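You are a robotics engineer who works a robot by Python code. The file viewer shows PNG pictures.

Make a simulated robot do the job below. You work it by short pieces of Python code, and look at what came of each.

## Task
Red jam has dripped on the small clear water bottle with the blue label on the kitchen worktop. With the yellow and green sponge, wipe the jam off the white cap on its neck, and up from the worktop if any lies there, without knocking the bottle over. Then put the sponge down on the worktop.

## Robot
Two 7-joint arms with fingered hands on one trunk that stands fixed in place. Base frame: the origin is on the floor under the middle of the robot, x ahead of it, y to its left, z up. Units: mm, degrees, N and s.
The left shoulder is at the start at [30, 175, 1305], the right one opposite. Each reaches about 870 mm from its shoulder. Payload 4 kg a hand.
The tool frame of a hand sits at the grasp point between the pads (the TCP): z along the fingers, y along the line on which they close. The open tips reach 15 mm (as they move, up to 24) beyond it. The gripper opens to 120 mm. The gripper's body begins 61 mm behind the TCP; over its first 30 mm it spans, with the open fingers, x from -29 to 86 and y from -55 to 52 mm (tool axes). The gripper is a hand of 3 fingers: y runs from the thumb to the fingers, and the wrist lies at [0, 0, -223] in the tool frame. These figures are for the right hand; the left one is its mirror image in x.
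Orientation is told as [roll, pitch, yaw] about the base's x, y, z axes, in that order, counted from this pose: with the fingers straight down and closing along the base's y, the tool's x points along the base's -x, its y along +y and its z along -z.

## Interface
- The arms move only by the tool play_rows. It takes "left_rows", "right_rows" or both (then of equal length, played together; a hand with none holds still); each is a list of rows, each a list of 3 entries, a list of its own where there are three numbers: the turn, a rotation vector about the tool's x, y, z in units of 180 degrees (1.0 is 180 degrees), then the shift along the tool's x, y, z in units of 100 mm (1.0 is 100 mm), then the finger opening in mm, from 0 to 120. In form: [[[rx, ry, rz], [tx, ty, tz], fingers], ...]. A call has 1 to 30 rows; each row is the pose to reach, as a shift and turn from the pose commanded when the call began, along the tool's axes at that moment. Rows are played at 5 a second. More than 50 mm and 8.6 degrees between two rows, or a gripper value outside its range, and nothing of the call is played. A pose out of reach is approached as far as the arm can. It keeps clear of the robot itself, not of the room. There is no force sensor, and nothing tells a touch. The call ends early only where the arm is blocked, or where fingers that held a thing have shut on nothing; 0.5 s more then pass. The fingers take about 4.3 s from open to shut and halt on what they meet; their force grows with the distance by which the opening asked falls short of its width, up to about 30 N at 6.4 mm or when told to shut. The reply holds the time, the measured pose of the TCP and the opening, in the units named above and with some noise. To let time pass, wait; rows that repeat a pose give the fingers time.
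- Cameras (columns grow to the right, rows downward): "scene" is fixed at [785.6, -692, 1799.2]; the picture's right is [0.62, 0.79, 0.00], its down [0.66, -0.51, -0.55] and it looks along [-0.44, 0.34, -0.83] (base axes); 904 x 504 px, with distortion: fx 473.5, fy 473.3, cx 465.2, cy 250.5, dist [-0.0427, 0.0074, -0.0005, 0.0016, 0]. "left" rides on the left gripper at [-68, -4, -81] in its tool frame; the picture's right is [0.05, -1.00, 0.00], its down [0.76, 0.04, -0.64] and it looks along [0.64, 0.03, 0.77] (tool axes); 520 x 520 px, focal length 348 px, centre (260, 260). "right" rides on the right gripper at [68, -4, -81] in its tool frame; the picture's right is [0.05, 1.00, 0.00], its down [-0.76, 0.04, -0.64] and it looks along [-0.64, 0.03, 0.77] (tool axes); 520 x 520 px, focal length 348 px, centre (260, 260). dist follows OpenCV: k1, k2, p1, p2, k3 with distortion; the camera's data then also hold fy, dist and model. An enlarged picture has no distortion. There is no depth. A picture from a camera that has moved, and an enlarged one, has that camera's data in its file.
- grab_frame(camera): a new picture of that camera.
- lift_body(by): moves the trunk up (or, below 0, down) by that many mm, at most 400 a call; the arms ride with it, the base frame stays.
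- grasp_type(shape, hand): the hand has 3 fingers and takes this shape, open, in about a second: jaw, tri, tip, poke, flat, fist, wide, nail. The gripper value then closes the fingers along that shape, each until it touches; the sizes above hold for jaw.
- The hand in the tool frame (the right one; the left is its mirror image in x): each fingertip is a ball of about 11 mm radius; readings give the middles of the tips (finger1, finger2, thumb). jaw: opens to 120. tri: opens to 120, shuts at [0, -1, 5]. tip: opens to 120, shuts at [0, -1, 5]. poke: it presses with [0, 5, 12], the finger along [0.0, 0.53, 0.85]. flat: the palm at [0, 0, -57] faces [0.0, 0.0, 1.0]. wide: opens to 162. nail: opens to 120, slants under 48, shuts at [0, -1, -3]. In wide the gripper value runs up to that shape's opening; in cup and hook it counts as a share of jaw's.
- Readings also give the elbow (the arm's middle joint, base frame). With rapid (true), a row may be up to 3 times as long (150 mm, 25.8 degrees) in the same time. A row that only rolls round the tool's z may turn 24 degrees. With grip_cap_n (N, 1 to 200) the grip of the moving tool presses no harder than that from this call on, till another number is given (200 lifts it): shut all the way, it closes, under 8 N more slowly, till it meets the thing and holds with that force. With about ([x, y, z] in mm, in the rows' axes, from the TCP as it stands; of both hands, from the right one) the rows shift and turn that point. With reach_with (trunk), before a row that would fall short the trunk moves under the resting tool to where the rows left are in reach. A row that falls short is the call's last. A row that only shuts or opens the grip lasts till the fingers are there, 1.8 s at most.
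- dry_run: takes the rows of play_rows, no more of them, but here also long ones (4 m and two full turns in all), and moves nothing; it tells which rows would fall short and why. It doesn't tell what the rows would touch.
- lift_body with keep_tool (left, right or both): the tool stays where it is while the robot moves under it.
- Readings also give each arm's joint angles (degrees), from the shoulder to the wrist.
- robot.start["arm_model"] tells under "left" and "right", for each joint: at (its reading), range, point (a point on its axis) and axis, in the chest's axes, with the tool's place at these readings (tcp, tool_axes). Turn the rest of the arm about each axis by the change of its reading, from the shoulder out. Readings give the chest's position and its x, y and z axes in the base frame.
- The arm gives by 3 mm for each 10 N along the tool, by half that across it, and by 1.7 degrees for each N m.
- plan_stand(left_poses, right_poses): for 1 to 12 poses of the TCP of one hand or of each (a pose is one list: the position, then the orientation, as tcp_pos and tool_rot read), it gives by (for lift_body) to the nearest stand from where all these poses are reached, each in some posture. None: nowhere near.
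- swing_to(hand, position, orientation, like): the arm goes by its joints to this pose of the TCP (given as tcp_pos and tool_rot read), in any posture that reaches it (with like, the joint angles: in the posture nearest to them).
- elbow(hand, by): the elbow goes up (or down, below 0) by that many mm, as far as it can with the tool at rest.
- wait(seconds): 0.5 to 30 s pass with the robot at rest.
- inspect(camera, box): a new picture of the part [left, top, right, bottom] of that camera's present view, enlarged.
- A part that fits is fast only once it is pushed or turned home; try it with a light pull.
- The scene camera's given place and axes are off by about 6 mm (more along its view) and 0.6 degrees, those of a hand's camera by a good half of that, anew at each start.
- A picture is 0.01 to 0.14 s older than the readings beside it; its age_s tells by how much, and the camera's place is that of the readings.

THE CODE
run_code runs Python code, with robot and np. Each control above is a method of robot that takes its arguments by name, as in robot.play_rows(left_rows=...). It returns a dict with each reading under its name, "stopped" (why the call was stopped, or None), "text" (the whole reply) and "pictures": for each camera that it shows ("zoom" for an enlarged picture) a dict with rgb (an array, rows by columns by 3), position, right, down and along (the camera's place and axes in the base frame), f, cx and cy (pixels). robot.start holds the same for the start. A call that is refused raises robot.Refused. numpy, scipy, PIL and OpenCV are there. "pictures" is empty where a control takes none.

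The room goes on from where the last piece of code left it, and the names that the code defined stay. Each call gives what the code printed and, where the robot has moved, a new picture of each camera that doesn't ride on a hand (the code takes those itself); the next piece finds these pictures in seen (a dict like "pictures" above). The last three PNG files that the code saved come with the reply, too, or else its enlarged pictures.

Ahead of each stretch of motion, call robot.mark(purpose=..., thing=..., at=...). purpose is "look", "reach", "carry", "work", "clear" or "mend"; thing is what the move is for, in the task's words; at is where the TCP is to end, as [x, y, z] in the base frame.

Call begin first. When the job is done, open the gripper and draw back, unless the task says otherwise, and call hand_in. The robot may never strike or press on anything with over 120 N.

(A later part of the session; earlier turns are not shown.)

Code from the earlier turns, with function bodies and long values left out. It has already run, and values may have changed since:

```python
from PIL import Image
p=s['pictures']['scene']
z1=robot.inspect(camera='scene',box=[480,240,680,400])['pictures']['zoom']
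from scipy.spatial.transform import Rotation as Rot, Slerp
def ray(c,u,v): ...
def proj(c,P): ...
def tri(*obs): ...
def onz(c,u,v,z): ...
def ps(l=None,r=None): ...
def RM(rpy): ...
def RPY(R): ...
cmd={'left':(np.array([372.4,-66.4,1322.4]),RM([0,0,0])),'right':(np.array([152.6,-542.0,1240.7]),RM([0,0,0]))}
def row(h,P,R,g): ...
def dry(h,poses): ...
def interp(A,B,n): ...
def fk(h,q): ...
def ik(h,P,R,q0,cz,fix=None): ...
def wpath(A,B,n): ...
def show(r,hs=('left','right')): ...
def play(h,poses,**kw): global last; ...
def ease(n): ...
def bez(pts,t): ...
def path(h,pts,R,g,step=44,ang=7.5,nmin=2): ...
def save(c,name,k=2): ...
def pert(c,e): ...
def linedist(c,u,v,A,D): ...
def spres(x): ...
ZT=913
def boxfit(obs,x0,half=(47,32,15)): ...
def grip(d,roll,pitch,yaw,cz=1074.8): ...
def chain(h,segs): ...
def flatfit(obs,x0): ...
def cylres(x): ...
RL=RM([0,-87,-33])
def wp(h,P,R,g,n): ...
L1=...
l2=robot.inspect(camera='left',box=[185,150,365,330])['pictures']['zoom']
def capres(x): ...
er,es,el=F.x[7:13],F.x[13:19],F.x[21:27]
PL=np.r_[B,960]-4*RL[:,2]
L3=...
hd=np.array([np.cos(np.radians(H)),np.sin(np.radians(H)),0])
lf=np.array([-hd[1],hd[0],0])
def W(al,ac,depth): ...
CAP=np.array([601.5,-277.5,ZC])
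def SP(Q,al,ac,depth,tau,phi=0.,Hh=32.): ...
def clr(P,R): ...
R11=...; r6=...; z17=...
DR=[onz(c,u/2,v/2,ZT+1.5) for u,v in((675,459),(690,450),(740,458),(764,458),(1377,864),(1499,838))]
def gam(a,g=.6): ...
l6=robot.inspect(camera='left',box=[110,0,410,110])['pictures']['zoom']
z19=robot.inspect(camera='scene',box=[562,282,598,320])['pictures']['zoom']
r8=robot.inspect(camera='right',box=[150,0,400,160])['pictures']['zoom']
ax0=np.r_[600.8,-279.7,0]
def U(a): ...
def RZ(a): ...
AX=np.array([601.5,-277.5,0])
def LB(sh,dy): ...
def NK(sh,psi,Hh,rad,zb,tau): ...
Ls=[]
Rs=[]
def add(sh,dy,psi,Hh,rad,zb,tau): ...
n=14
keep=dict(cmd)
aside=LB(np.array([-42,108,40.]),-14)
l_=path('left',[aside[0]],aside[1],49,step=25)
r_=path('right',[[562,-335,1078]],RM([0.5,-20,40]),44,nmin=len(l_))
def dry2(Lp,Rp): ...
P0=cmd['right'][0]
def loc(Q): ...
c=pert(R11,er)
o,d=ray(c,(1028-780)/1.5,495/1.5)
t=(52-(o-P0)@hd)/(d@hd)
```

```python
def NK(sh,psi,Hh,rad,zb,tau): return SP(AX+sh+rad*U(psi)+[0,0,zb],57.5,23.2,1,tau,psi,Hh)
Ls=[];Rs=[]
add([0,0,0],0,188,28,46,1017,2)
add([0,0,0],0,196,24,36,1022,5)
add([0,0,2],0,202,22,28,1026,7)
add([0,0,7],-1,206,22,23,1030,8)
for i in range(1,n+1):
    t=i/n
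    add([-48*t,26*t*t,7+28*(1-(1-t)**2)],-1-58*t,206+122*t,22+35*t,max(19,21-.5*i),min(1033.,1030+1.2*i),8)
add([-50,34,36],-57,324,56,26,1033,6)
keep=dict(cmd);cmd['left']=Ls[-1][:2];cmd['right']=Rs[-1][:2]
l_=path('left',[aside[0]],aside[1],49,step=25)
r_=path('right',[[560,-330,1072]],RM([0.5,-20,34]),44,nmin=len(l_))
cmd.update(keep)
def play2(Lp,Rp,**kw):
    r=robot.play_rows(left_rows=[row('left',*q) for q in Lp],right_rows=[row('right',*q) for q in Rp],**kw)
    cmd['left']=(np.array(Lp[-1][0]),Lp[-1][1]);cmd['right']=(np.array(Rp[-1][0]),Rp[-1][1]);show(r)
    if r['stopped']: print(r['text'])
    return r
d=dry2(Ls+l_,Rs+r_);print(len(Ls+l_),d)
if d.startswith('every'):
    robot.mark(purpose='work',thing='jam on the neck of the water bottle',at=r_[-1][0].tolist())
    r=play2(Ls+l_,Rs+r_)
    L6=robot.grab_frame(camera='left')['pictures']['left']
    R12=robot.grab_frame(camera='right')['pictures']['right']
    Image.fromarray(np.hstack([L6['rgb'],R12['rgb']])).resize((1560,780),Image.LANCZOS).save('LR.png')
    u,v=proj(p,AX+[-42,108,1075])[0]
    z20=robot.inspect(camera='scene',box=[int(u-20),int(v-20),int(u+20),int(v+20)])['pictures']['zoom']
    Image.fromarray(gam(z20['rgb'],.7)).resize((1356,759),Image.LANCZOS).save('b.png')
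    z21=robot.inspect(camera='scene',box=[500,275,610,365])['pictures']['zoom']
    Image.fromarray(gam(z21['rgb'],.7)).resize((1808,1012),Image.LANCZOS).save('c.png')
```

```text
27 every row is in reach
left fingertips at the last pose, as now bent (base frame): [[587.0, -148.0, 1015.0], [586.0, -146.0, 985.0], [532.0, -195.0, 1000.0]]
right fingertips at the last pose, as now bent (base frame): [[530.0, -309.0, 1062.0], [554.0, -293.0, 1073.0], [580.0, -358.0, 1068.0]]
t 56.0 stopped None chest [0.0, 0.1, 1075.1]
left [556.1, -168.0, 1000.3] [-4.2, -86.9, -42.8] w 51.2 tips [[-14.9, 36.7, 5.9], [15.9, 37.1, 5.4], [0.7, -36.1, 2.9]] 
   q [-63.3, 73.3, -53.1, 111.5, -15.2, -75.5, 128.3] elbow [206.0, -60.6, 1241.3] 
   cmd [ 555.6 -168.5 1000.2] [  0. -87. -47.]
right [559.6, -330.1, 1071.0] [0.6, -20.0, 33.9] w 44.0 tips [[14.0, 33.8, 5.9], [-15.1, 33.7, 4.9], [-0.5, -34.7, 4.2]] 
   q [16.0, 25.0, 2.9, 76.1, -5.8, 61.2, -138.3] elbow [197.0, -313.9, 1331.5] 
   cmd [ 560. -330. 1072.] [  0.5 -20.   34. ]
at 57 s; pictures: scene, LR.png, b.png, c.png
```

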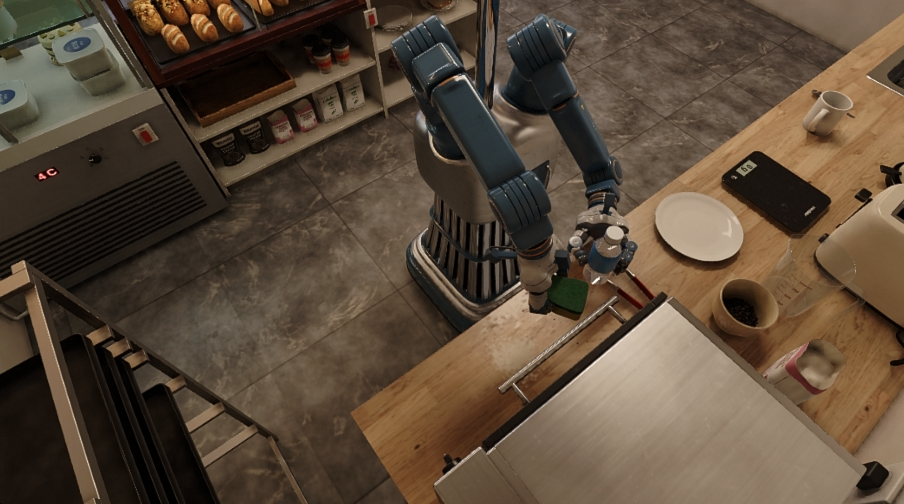

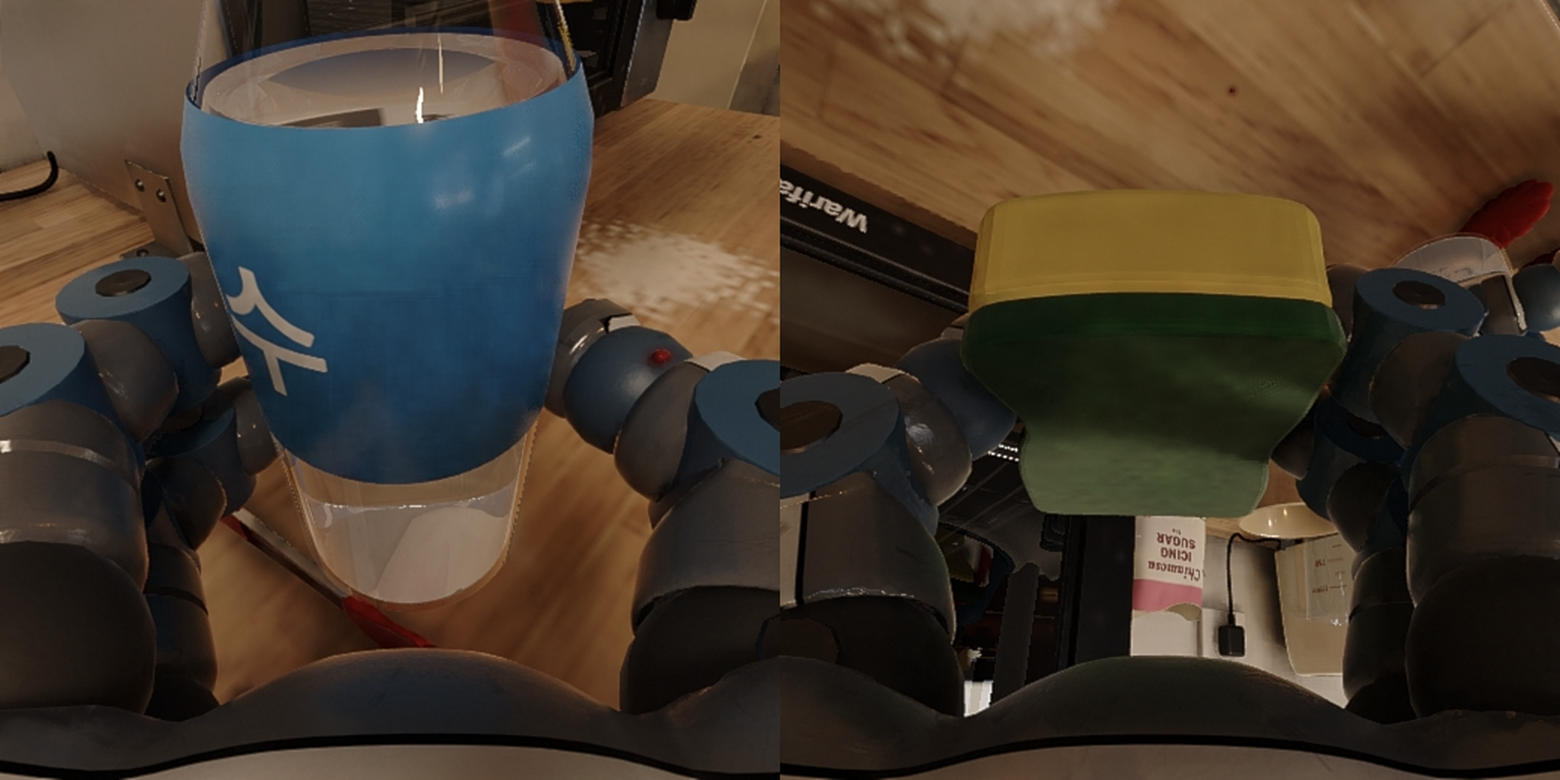

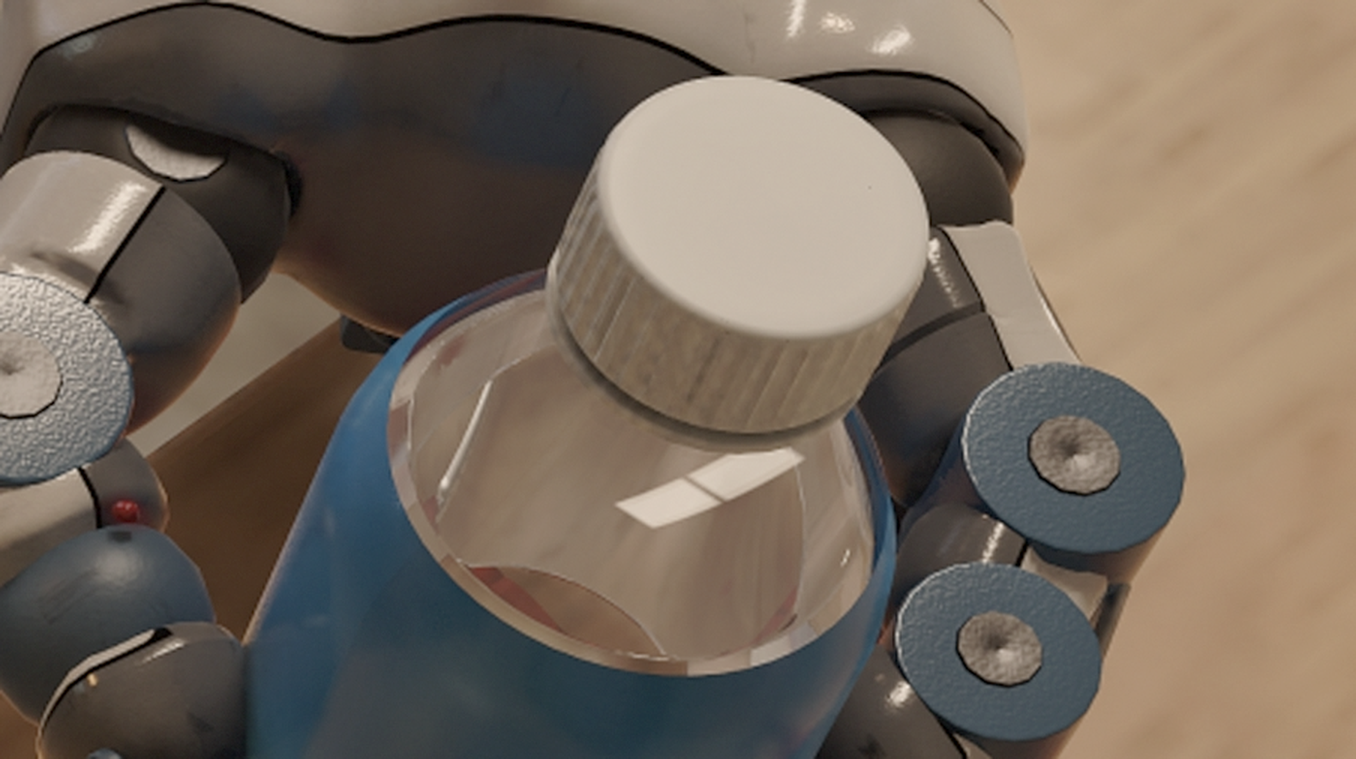

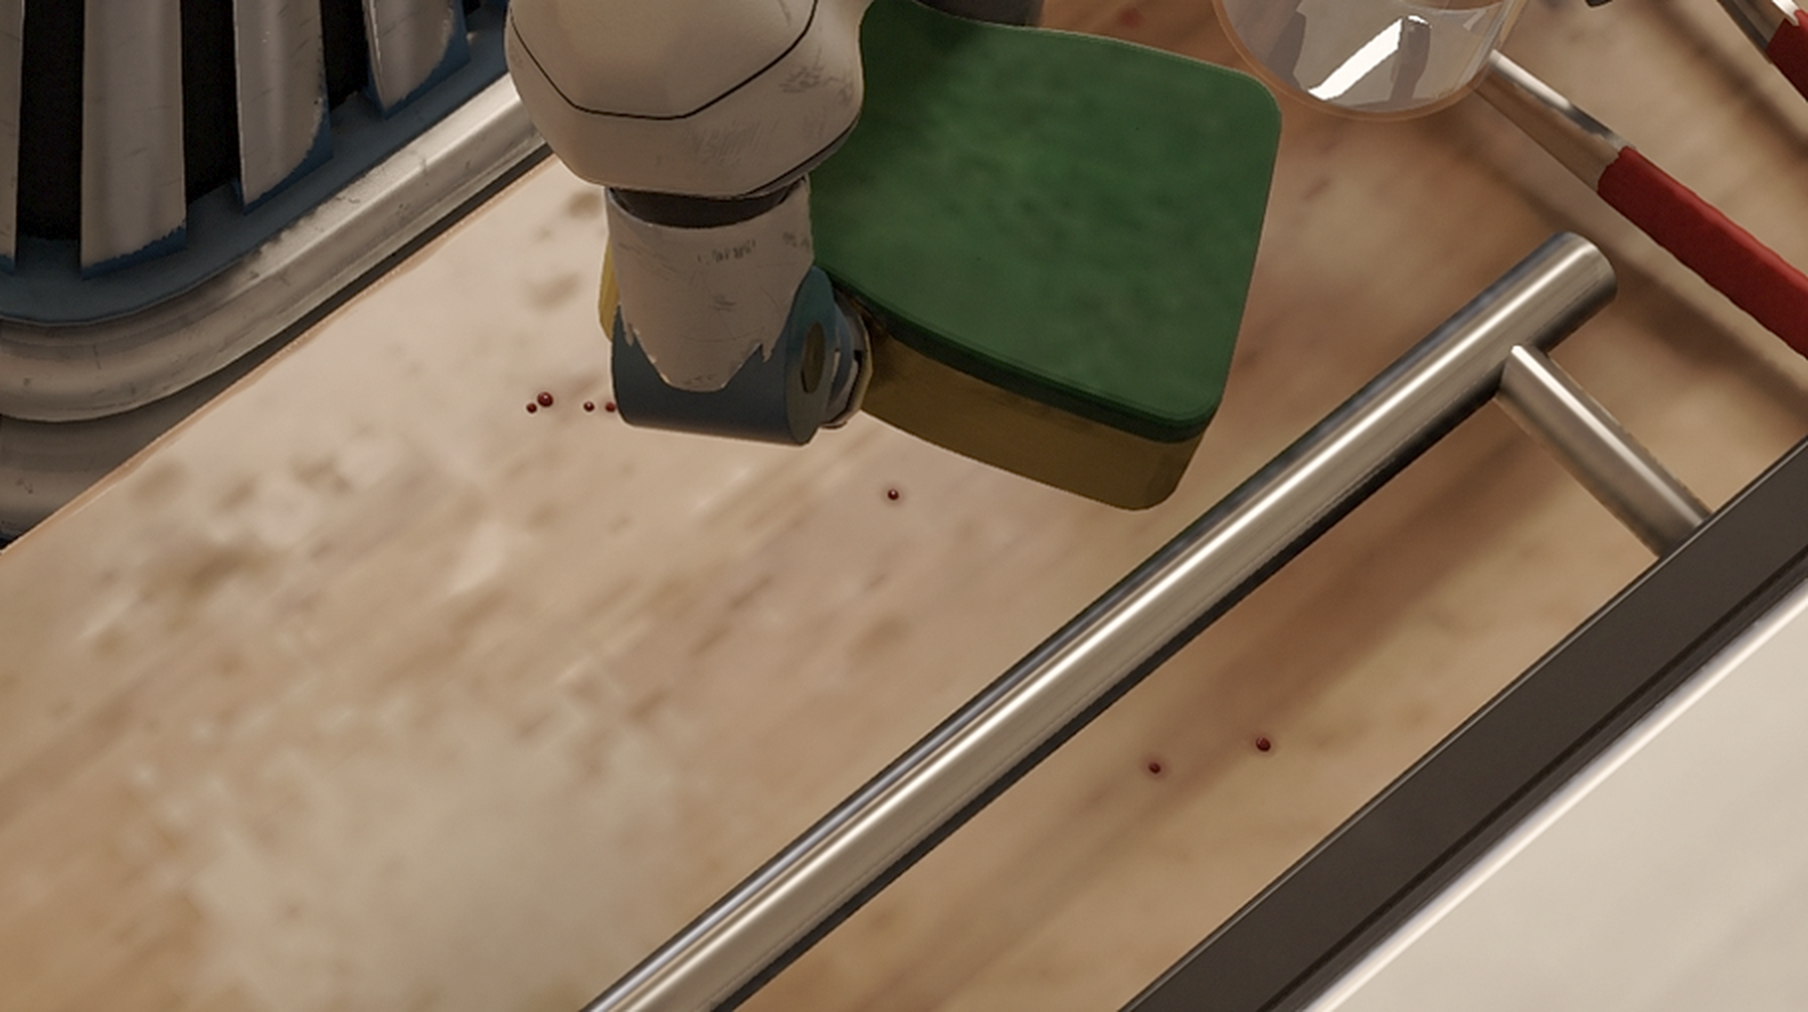

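```python
def TW(xy,Hh,z,tilt):
    return (np.r_[np.array(xy)-45*U(Hh)[:2],z],RM([0.5,-20+tilt,Hh]),44)
ctrl=[[654,-278],[600,-287],[552,-296],[507,-340]]
s0=TW(ctrl[0],18,937,4.5)
ap=path('right',[[585,-312,1010],s0[0]+[0,0,25],s0[0]],s0[1],44,step=32)
st=[]
for t in np.r_[0.02,np.linspace(0.06,1,16)]:
    st.append(TW(bez(ctrl,t),18+24*t*t,935.6+1.5*max(0,(t-.75)/.25),4.5+2.5*max(0,(t-.75)/.25)))
keep=cmd['right'];cmd['right']=st[-1][:2]
up=path('right',[st[-1][0]+[-2,-8,30],[497,-440,978]],RM([0.5,-20,24]),44,step=26);cmd['right']=keep
pp=ap+st+up
D=np.array([a[:2] for a in DR]+[[572,-289.5]])
for P,R,g in st:
    h_=RPY(R)[2];al=(D-P[:2])@U(h_)[:2];ac=(D-P[:2])@U(h_+90)[:2];m=(al>-30)&(al<64)
    print(P,round(h_),[(round(a),round(b_)) for a,b_ in zip(al[m],ac[m])])
d=dry('right',pp)['text'];print(len(pp),d)
if d.startswith('every') and len(pp)<=30:
    robot.mark(purpose='work',thing='jam on the worktop',at=pp[-1][0].tolist())
    r=play('right',pp)
    L7=robot.grab_frame(camera='left')['pictures']['left']
    R13=robot.grab_frame(camera='right')['pictures']['right']
    Image.fromarray(np.hstack([L7['rgb'],R13['rgb']])).resize((1560,780),Image.LANCZOS).save('LR.png')
    z22=robot.inspect(camera='scene',box=[490,275,600,365])['pictures']['zoom']
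    Image.fromarray(gam(z22['rgb'],.7)).resize((1808,1012),Image.LANCZOS).save('c.png')
    l7=robot.inspect(camera='left',box=[260,0,410,130])['pictures']['zoom']
    Image.fromarray(gam(l7['rgb'],.7)).resize((1040,1040),Image.LANCZOS).save('a.png')
```

```text
[ 608.  -292.5  935.6] 18 [(28, -9), (42, 6)]
[ 601.6 -293.6  935.6] 18 [(35, -10), (49, 5), (-27, 13)]
[ 591.7 -295.6  935.6] 18 [(45, -11), (59, 3), (-17, 12)]
[ 582.  -297.7  935.6] 19 [(54, -13), (-7, 11)]
[ 572.5 -300.2  935.6] 19 [(64, -14), (3, 10)]
[ 563.1 -303.1  935.6] 20 [(13, 10)]
[ 554.  -306.3  935.6] 21 [(23, 9)]
[ 545.  -309.9  935.6] 23 [(-25, -5), (-22, -3), (33, 9)]
[ 536.2 -314.1  935.6] 24 [(-25, -9), (-23, -6), (-16, -4), (-12, -2), (43, 8)]
[ 527.6 -318.8  935.6] 26 [(-15, -8), (-14, -5), (-6, -3), (-2, -1), (53, 7)]
[ 519.2 -324.   935.6] 27 [(-6, -6), (-4, -4), (4, -2), (7, 0), (63, 6)]
[ 511.  -329.9  935.6] 29 [(4, -5), (6, -3), (14, -1), (17, 1)]
[ 503.1 -336.5  935.6] 31 [(14, -4), (16, -1), (24, 0), (28, 1)]
[ 495.3 -343.7  936. ] 34 [(24, -3), (26, 0), (34, 1), (38, 2)]
[ 487.8 -351.7  936.3] 36 [(35, -2), (37, 0), (45, 1), (49, 2)]
[ 480.6 -360.5  936.7] 39 [(46, -1), (48, 1), (56, 1), (60, 2)]
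[ 473.6 -370.1  937.1] 42 [(58, -1), (60, 1)]
29 every row is in reach
right fingertips at the last pose, as now bent (base frame): [[472.0, -414.0, 968.0], [497.0, -403.0, 979.0], [512.0, -471.0, 974.0]]
t 63.6 stopped None chest [0.1, 0.1, 1075.2]
right [497.7, -440.6, 975.9] [0.4, -19.9, 24.2] w 44.0 tips [[14.0, 33.8, 5.9], [-15.1, 33.7, 4.9], [-0.5, -34.7, 4.2]] 
   q [32.3, 23.8, 1.4, 88.4, -0.7, 46.7, -148.2] elbow [170.8, -357.5, 1317.4] 
   cmd [ 497. -440.  978.] [  0.5 -20.   24. ]
at 64 s; pictures: scene, LR.png, c.png, a.png
```

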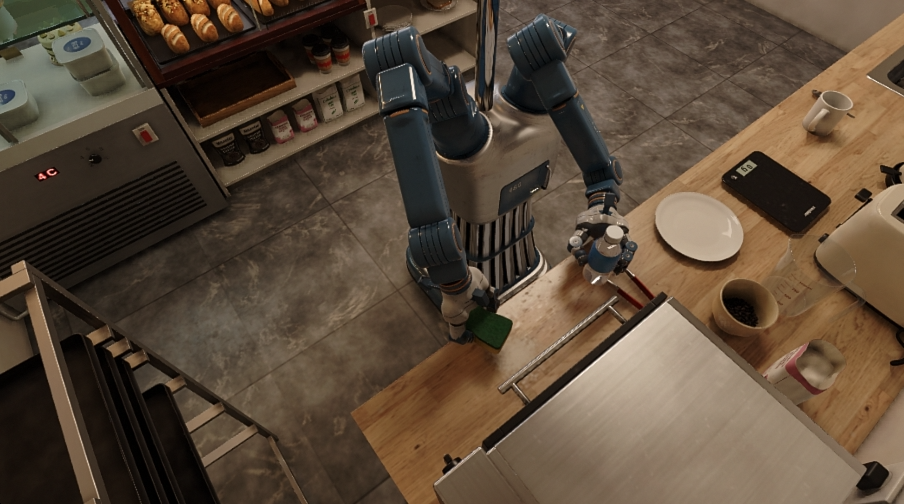

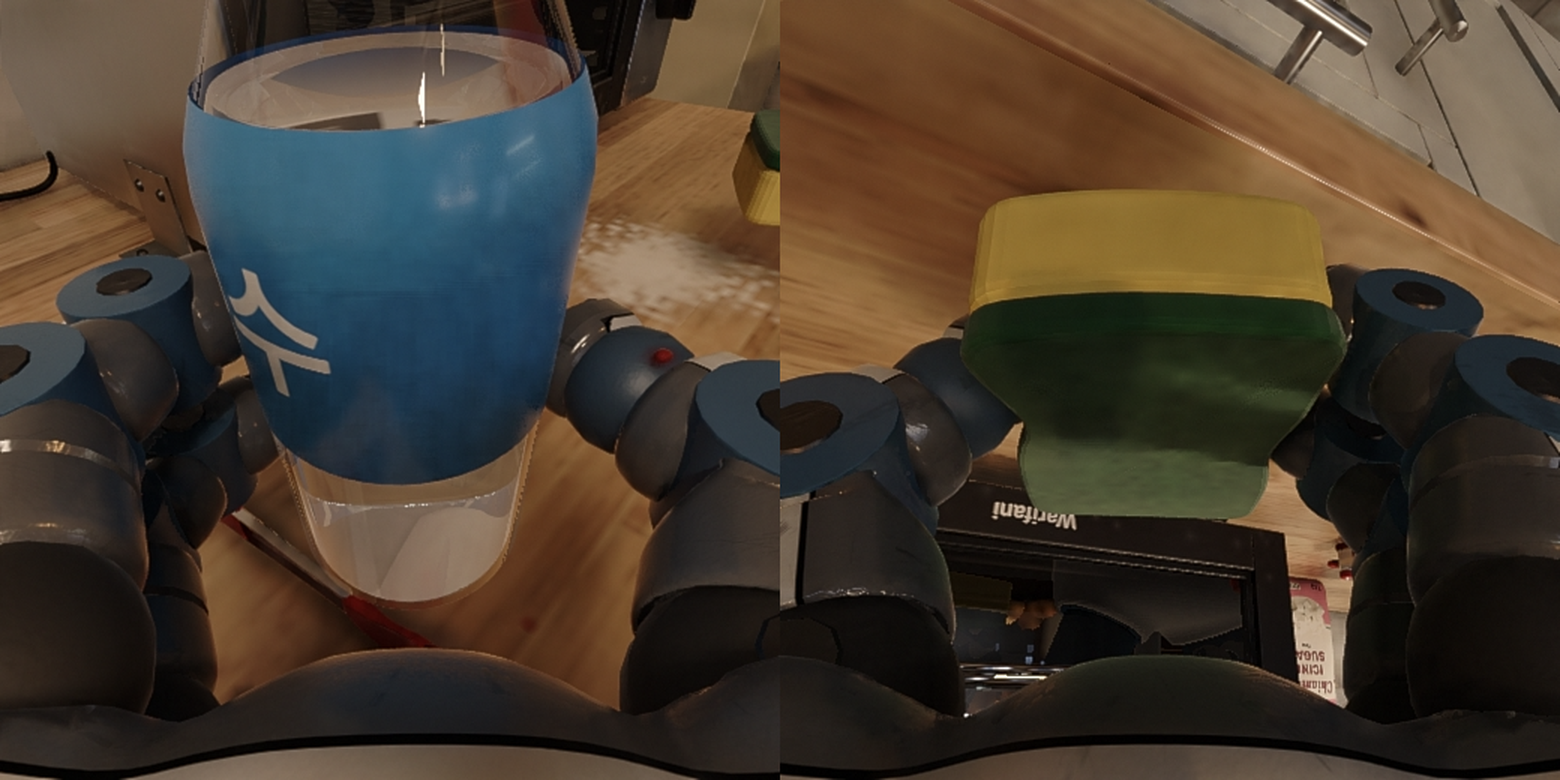

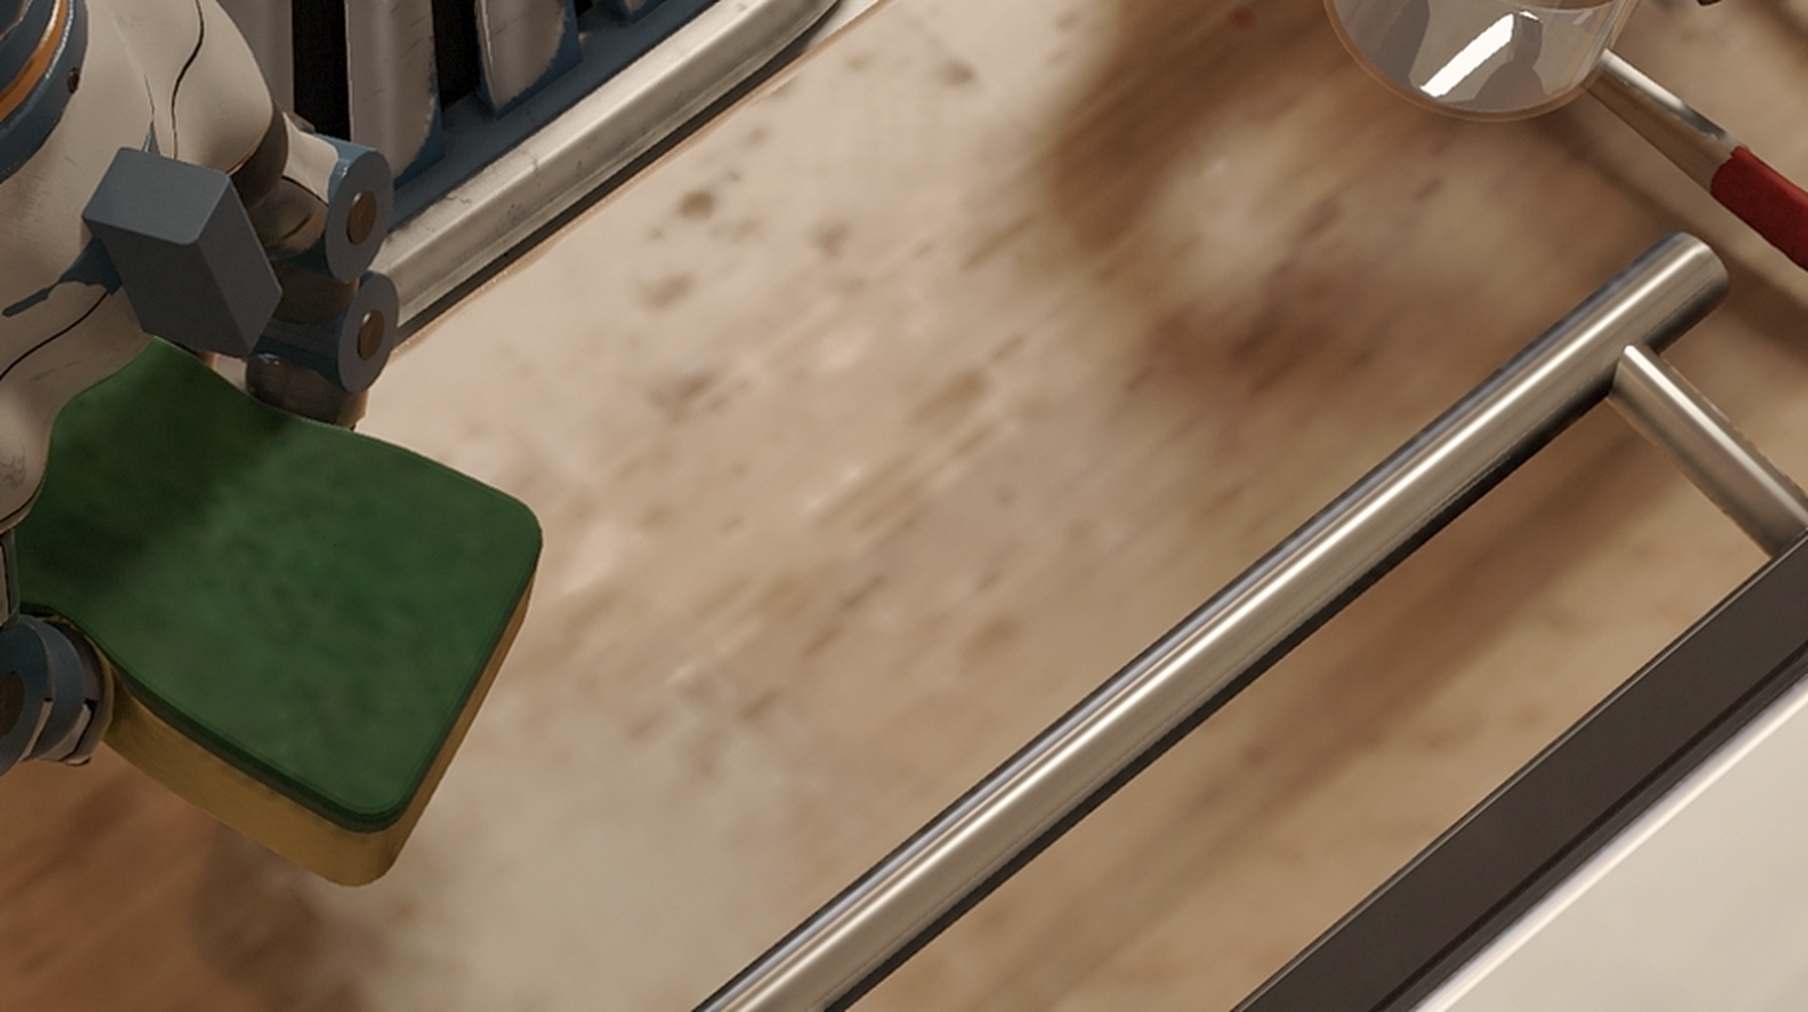

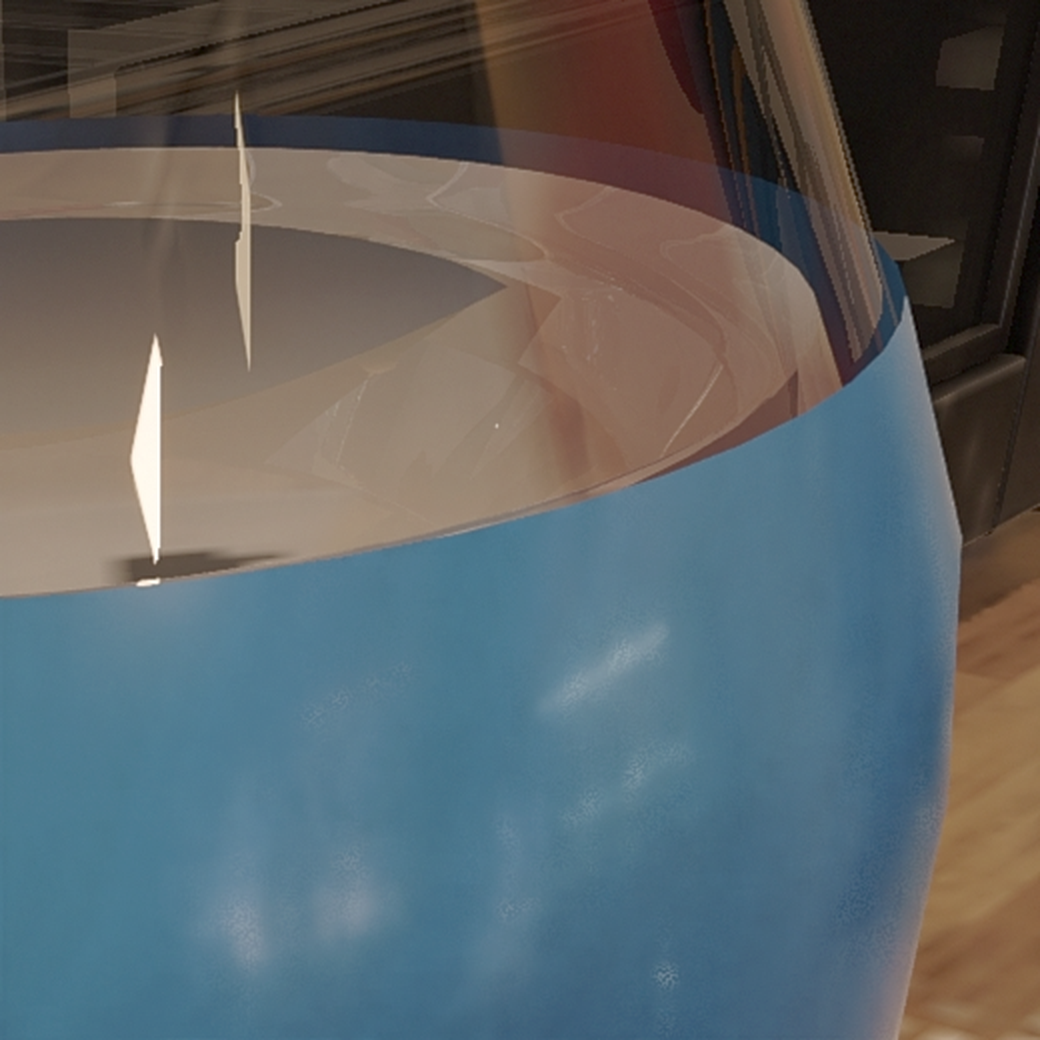

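```python
print(onz(pert(z22,es),1245/2,18/2,ZT),onz(pert(L7,el),528/1.5,625/1.5,ZT))
Q=onz(pert(z22,es),1245/2,18/2,ZT);u,v=proj(pert(p,es),Q)[0]
z23=robot.inspect(camera='scene',box=[int(u-40),int(v-45),int(u+60),int(v+35)])['pictures']['zoom']
Image.fromarray(gam(z23['rgb'],.7)).resize((1808,1012),Image.LANCZOS).save('a.png')
l8=robot.inspect(camera='left',box=[305,370,395,460])['pictures']['zoom']
Image.fromarray(gam(l8['rgb'],.6)).save('b.png')
print('in L1',proj(pert(L1,el),Q),'in z1',proj(pert(z1,es),Q))
u,v=proj(pert(z1,es),Q)[0].astype(int)
Image.fromarray(gam(z1['rgb'][max(0,v-70):v+70,u-70:u+70],.7)).resize((700,700),Image.LANCZOS).save('c.png')
```

```text
[ 526.1 -184.6  913. ] [ 526.3 -182.7  913. ]
in L1 [[220.2 443.7]] in z1 [[435.4 114.6]]
at 64 s; pictures: a.png, b.png, c.png
```

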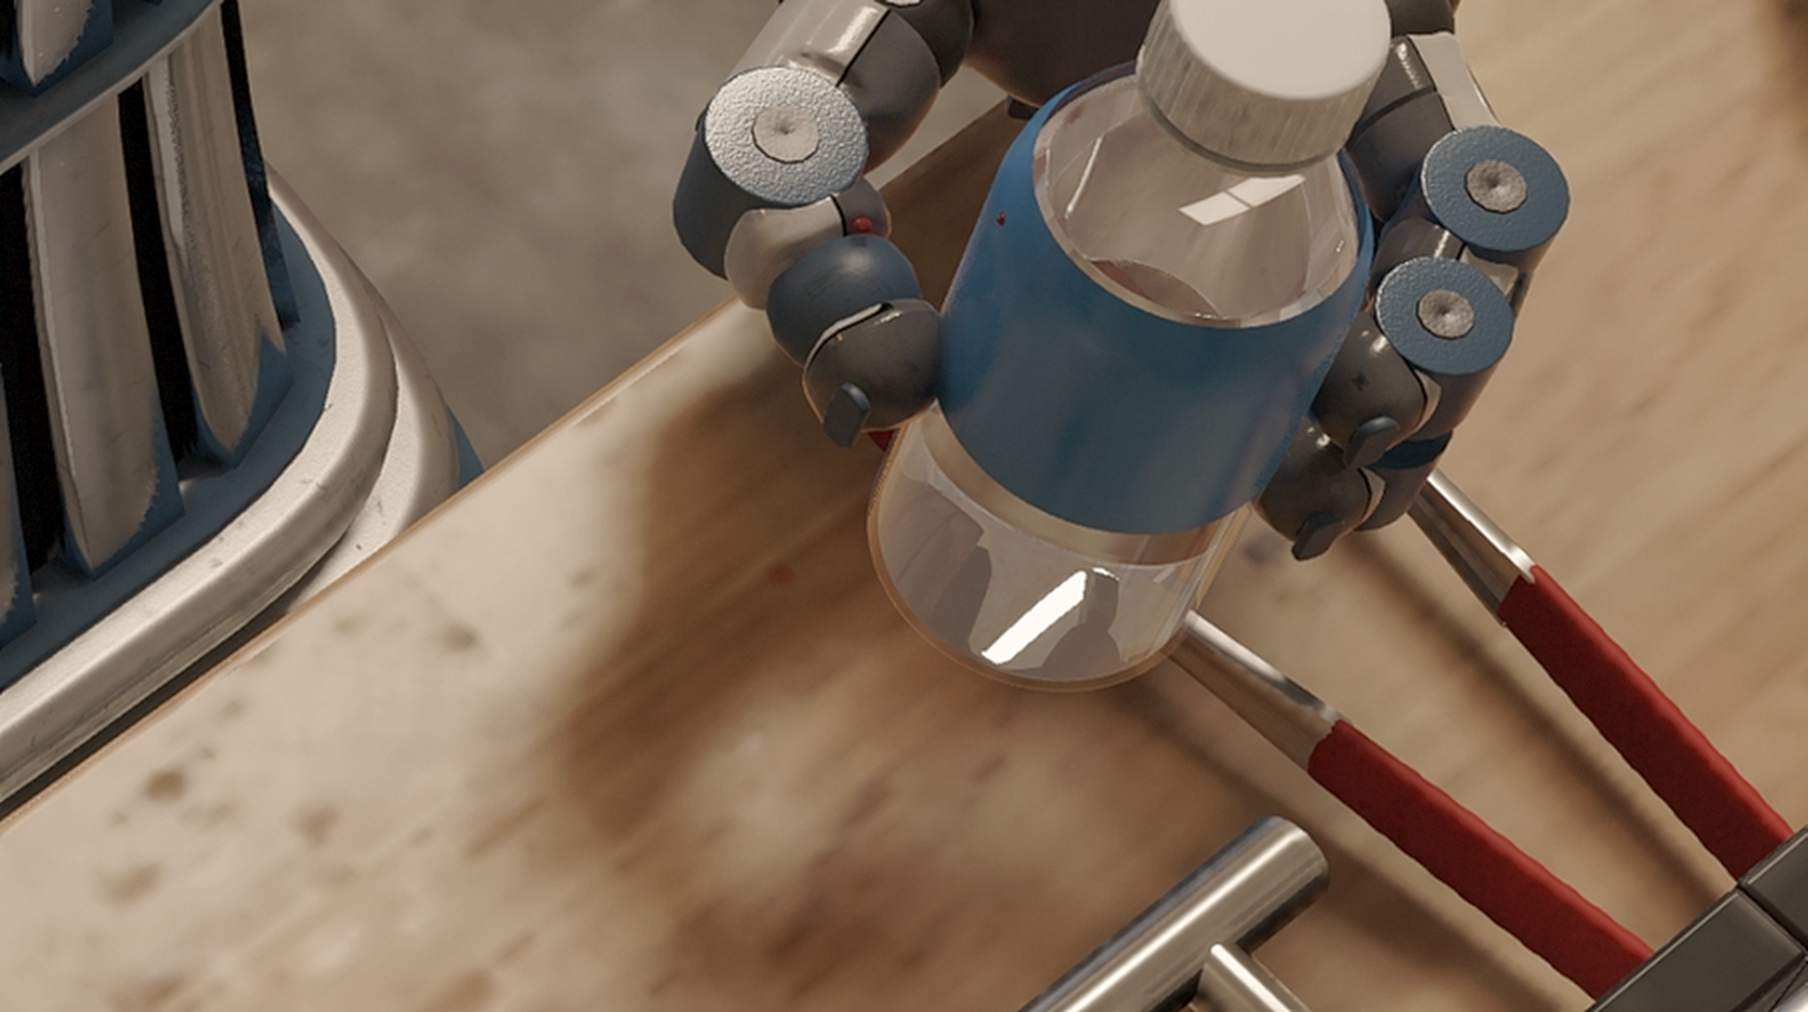

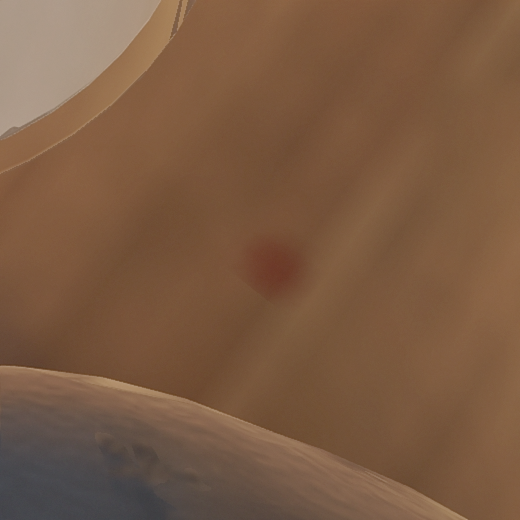

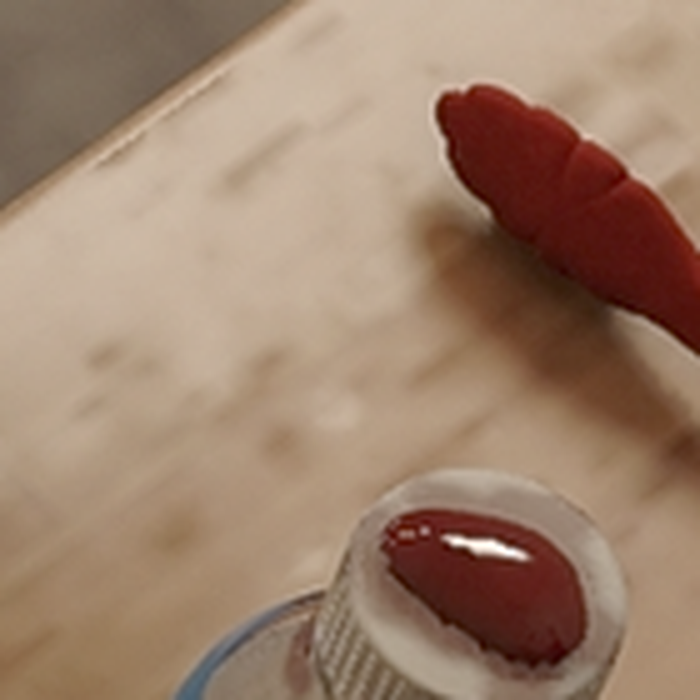

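```python
AXn=AX+[-42,108,0]
def oncyl(c,u,v,A,rad):
    o,d=ray(c,u,v);w=o[:2]-A[:2];a=d[:2]@d[:2];b_=w@d[:2];cc=w@w-rad*rad
    t=(-b_-np.sqrt(max(b_*b_-a*cc,0)))/a;Q=o+t*d;return Q,round(np.degrees(np.arctan2(*(Q-A)[1::-1]))%360)
print(oncyl(pert(z23,es),500,109,AXn,28.3))
print('shoulder dark',oncyl(pert(l7,el),342,25,AXn,21.5),'tint',oncyl(pert(l7,el),310,60,AXn,22),oncyl(pert(l7,el),320,210,AXn,25))
z24=robot.inspect(camera='scene',box=[560,220,650,300])['pictures']['zoom']
Image.fromarray(gam(z24['rgb'],.7)).resize((1808,1012),Image.LANCZOS).save('a.png')
l9=robot.inspect(camera='left',box=[200,0,440,240])['pictures']['zoom']
Image.fromarray(gam(l9['rgb'],.7)).resize((1040,1040),Image.LANCZOS).save('b.png')
l10=robot.inspect(camera='left',box=[200,240,440,480])['pictures']['zoom']
Image.fromarray(gam(l10['rgb'],.7)).resize((1040,1040),Image.LANCZOS).save('c.png')
```

```text
(array([ 541.6, -191.4, 1047.9]), 231)
shoulder dark (array([ 538. , -168.2, 1063.1]), 177) tint (array([ 537.8, -165.6, 1062.2]), 170) (array([ 535.3, -163.4, 1057.4]), 166)
at 64 s; pictures: a.png, b.png, c.png
```

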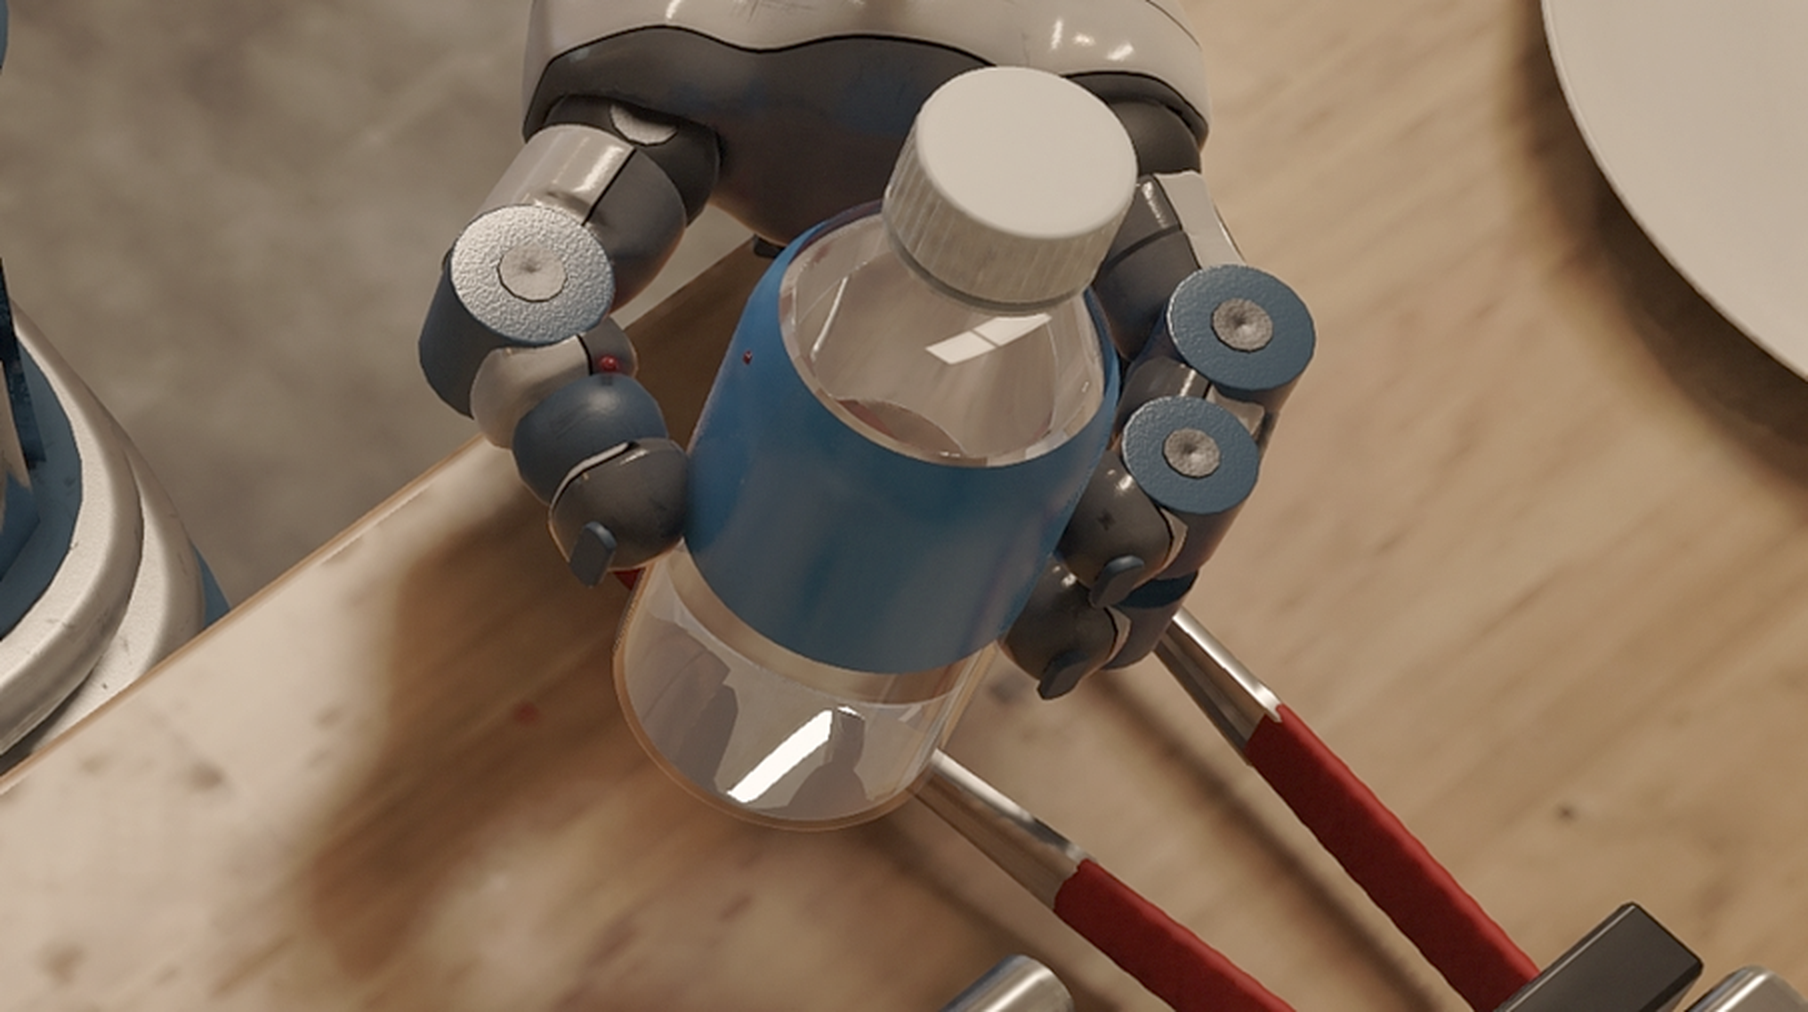

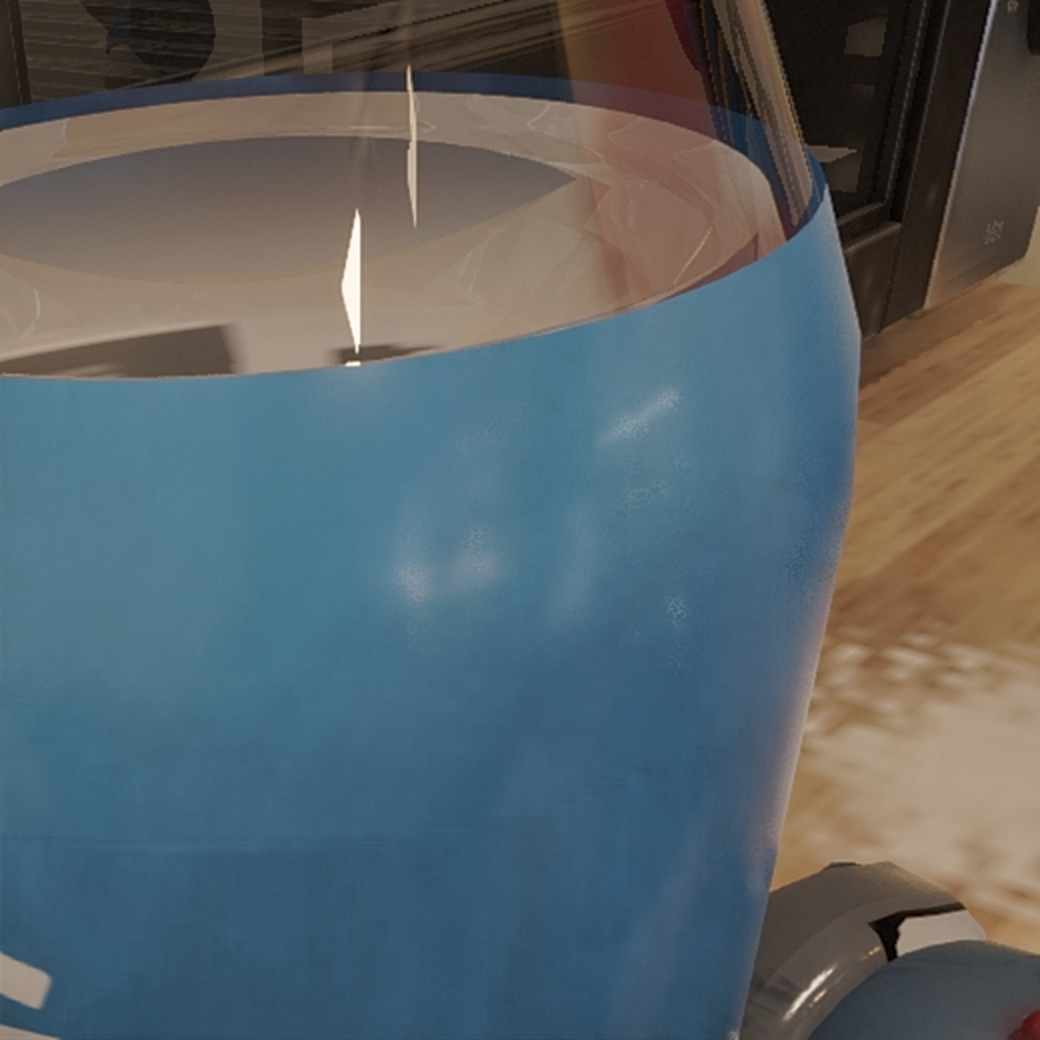

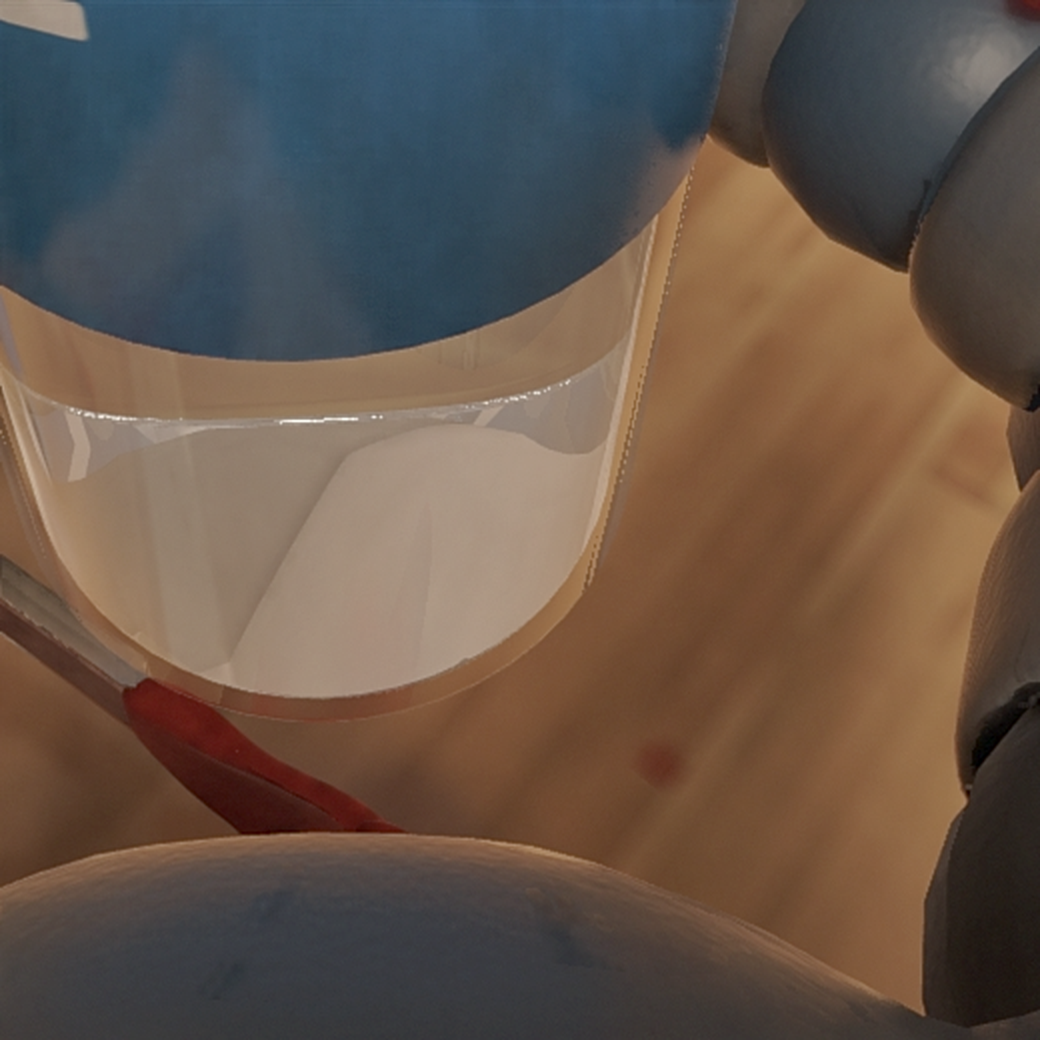

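```python
pp=path('left',[[585,-250,1003],PL+[0,0,28],PL+[0,0,5]],RL,49,step=22)+[(PL+[0,0,2],RL,49),(PL+[0,0,0.2],RL,49)]
d=dry('left',pp)['text'];print(len(pp),d)
if d.startswith('every'):
    robot.mark(purpose='carry',thing='small clear water bottle with the blue label',at=PL.tolist())
    r=play('left',pp)
    L8=robot.grab_frame(camera='left')['pictures']['left']
    Image.fromarray(np.hstack([L3['rgb'],L8['rgb']])).resize((1560,780),Image.LANCZOS).save('LR.png')
    z25=robot.inspect(camera='scene',box=[490,235,670,375])['pictures']['zoom'];save(z25,'z25.png',2)
```

```text
12 every row is in reach
left fingertips at the last pose, as now bent (base frame): [[622.0, -249.0, 975.0], [621.0, -249.0, 945.0], [581.0, -309.0, 960.0]]
t 66.5 stopped None chest [0.5, -0.7, 1075.0]
left [599.3, -277.5, 961.7] [-3.5, -86.7, -29.5] w 51.1 tips [[-14.8, 36.8, 4.7], [15.3, 37.5, 4.9], [0.7, -36.1, 2.9]] 
   q [-68.8, 87.3, -48.4, 86.8, 15.3, -47.8, 119.0] elbow [175.0, -109.8, 1170.8] 
   cmd [ 597.5 -277.5  960.4] [  0. -87. -33.]
at 66 s; pictures: scene, LR.png, z25.png
```

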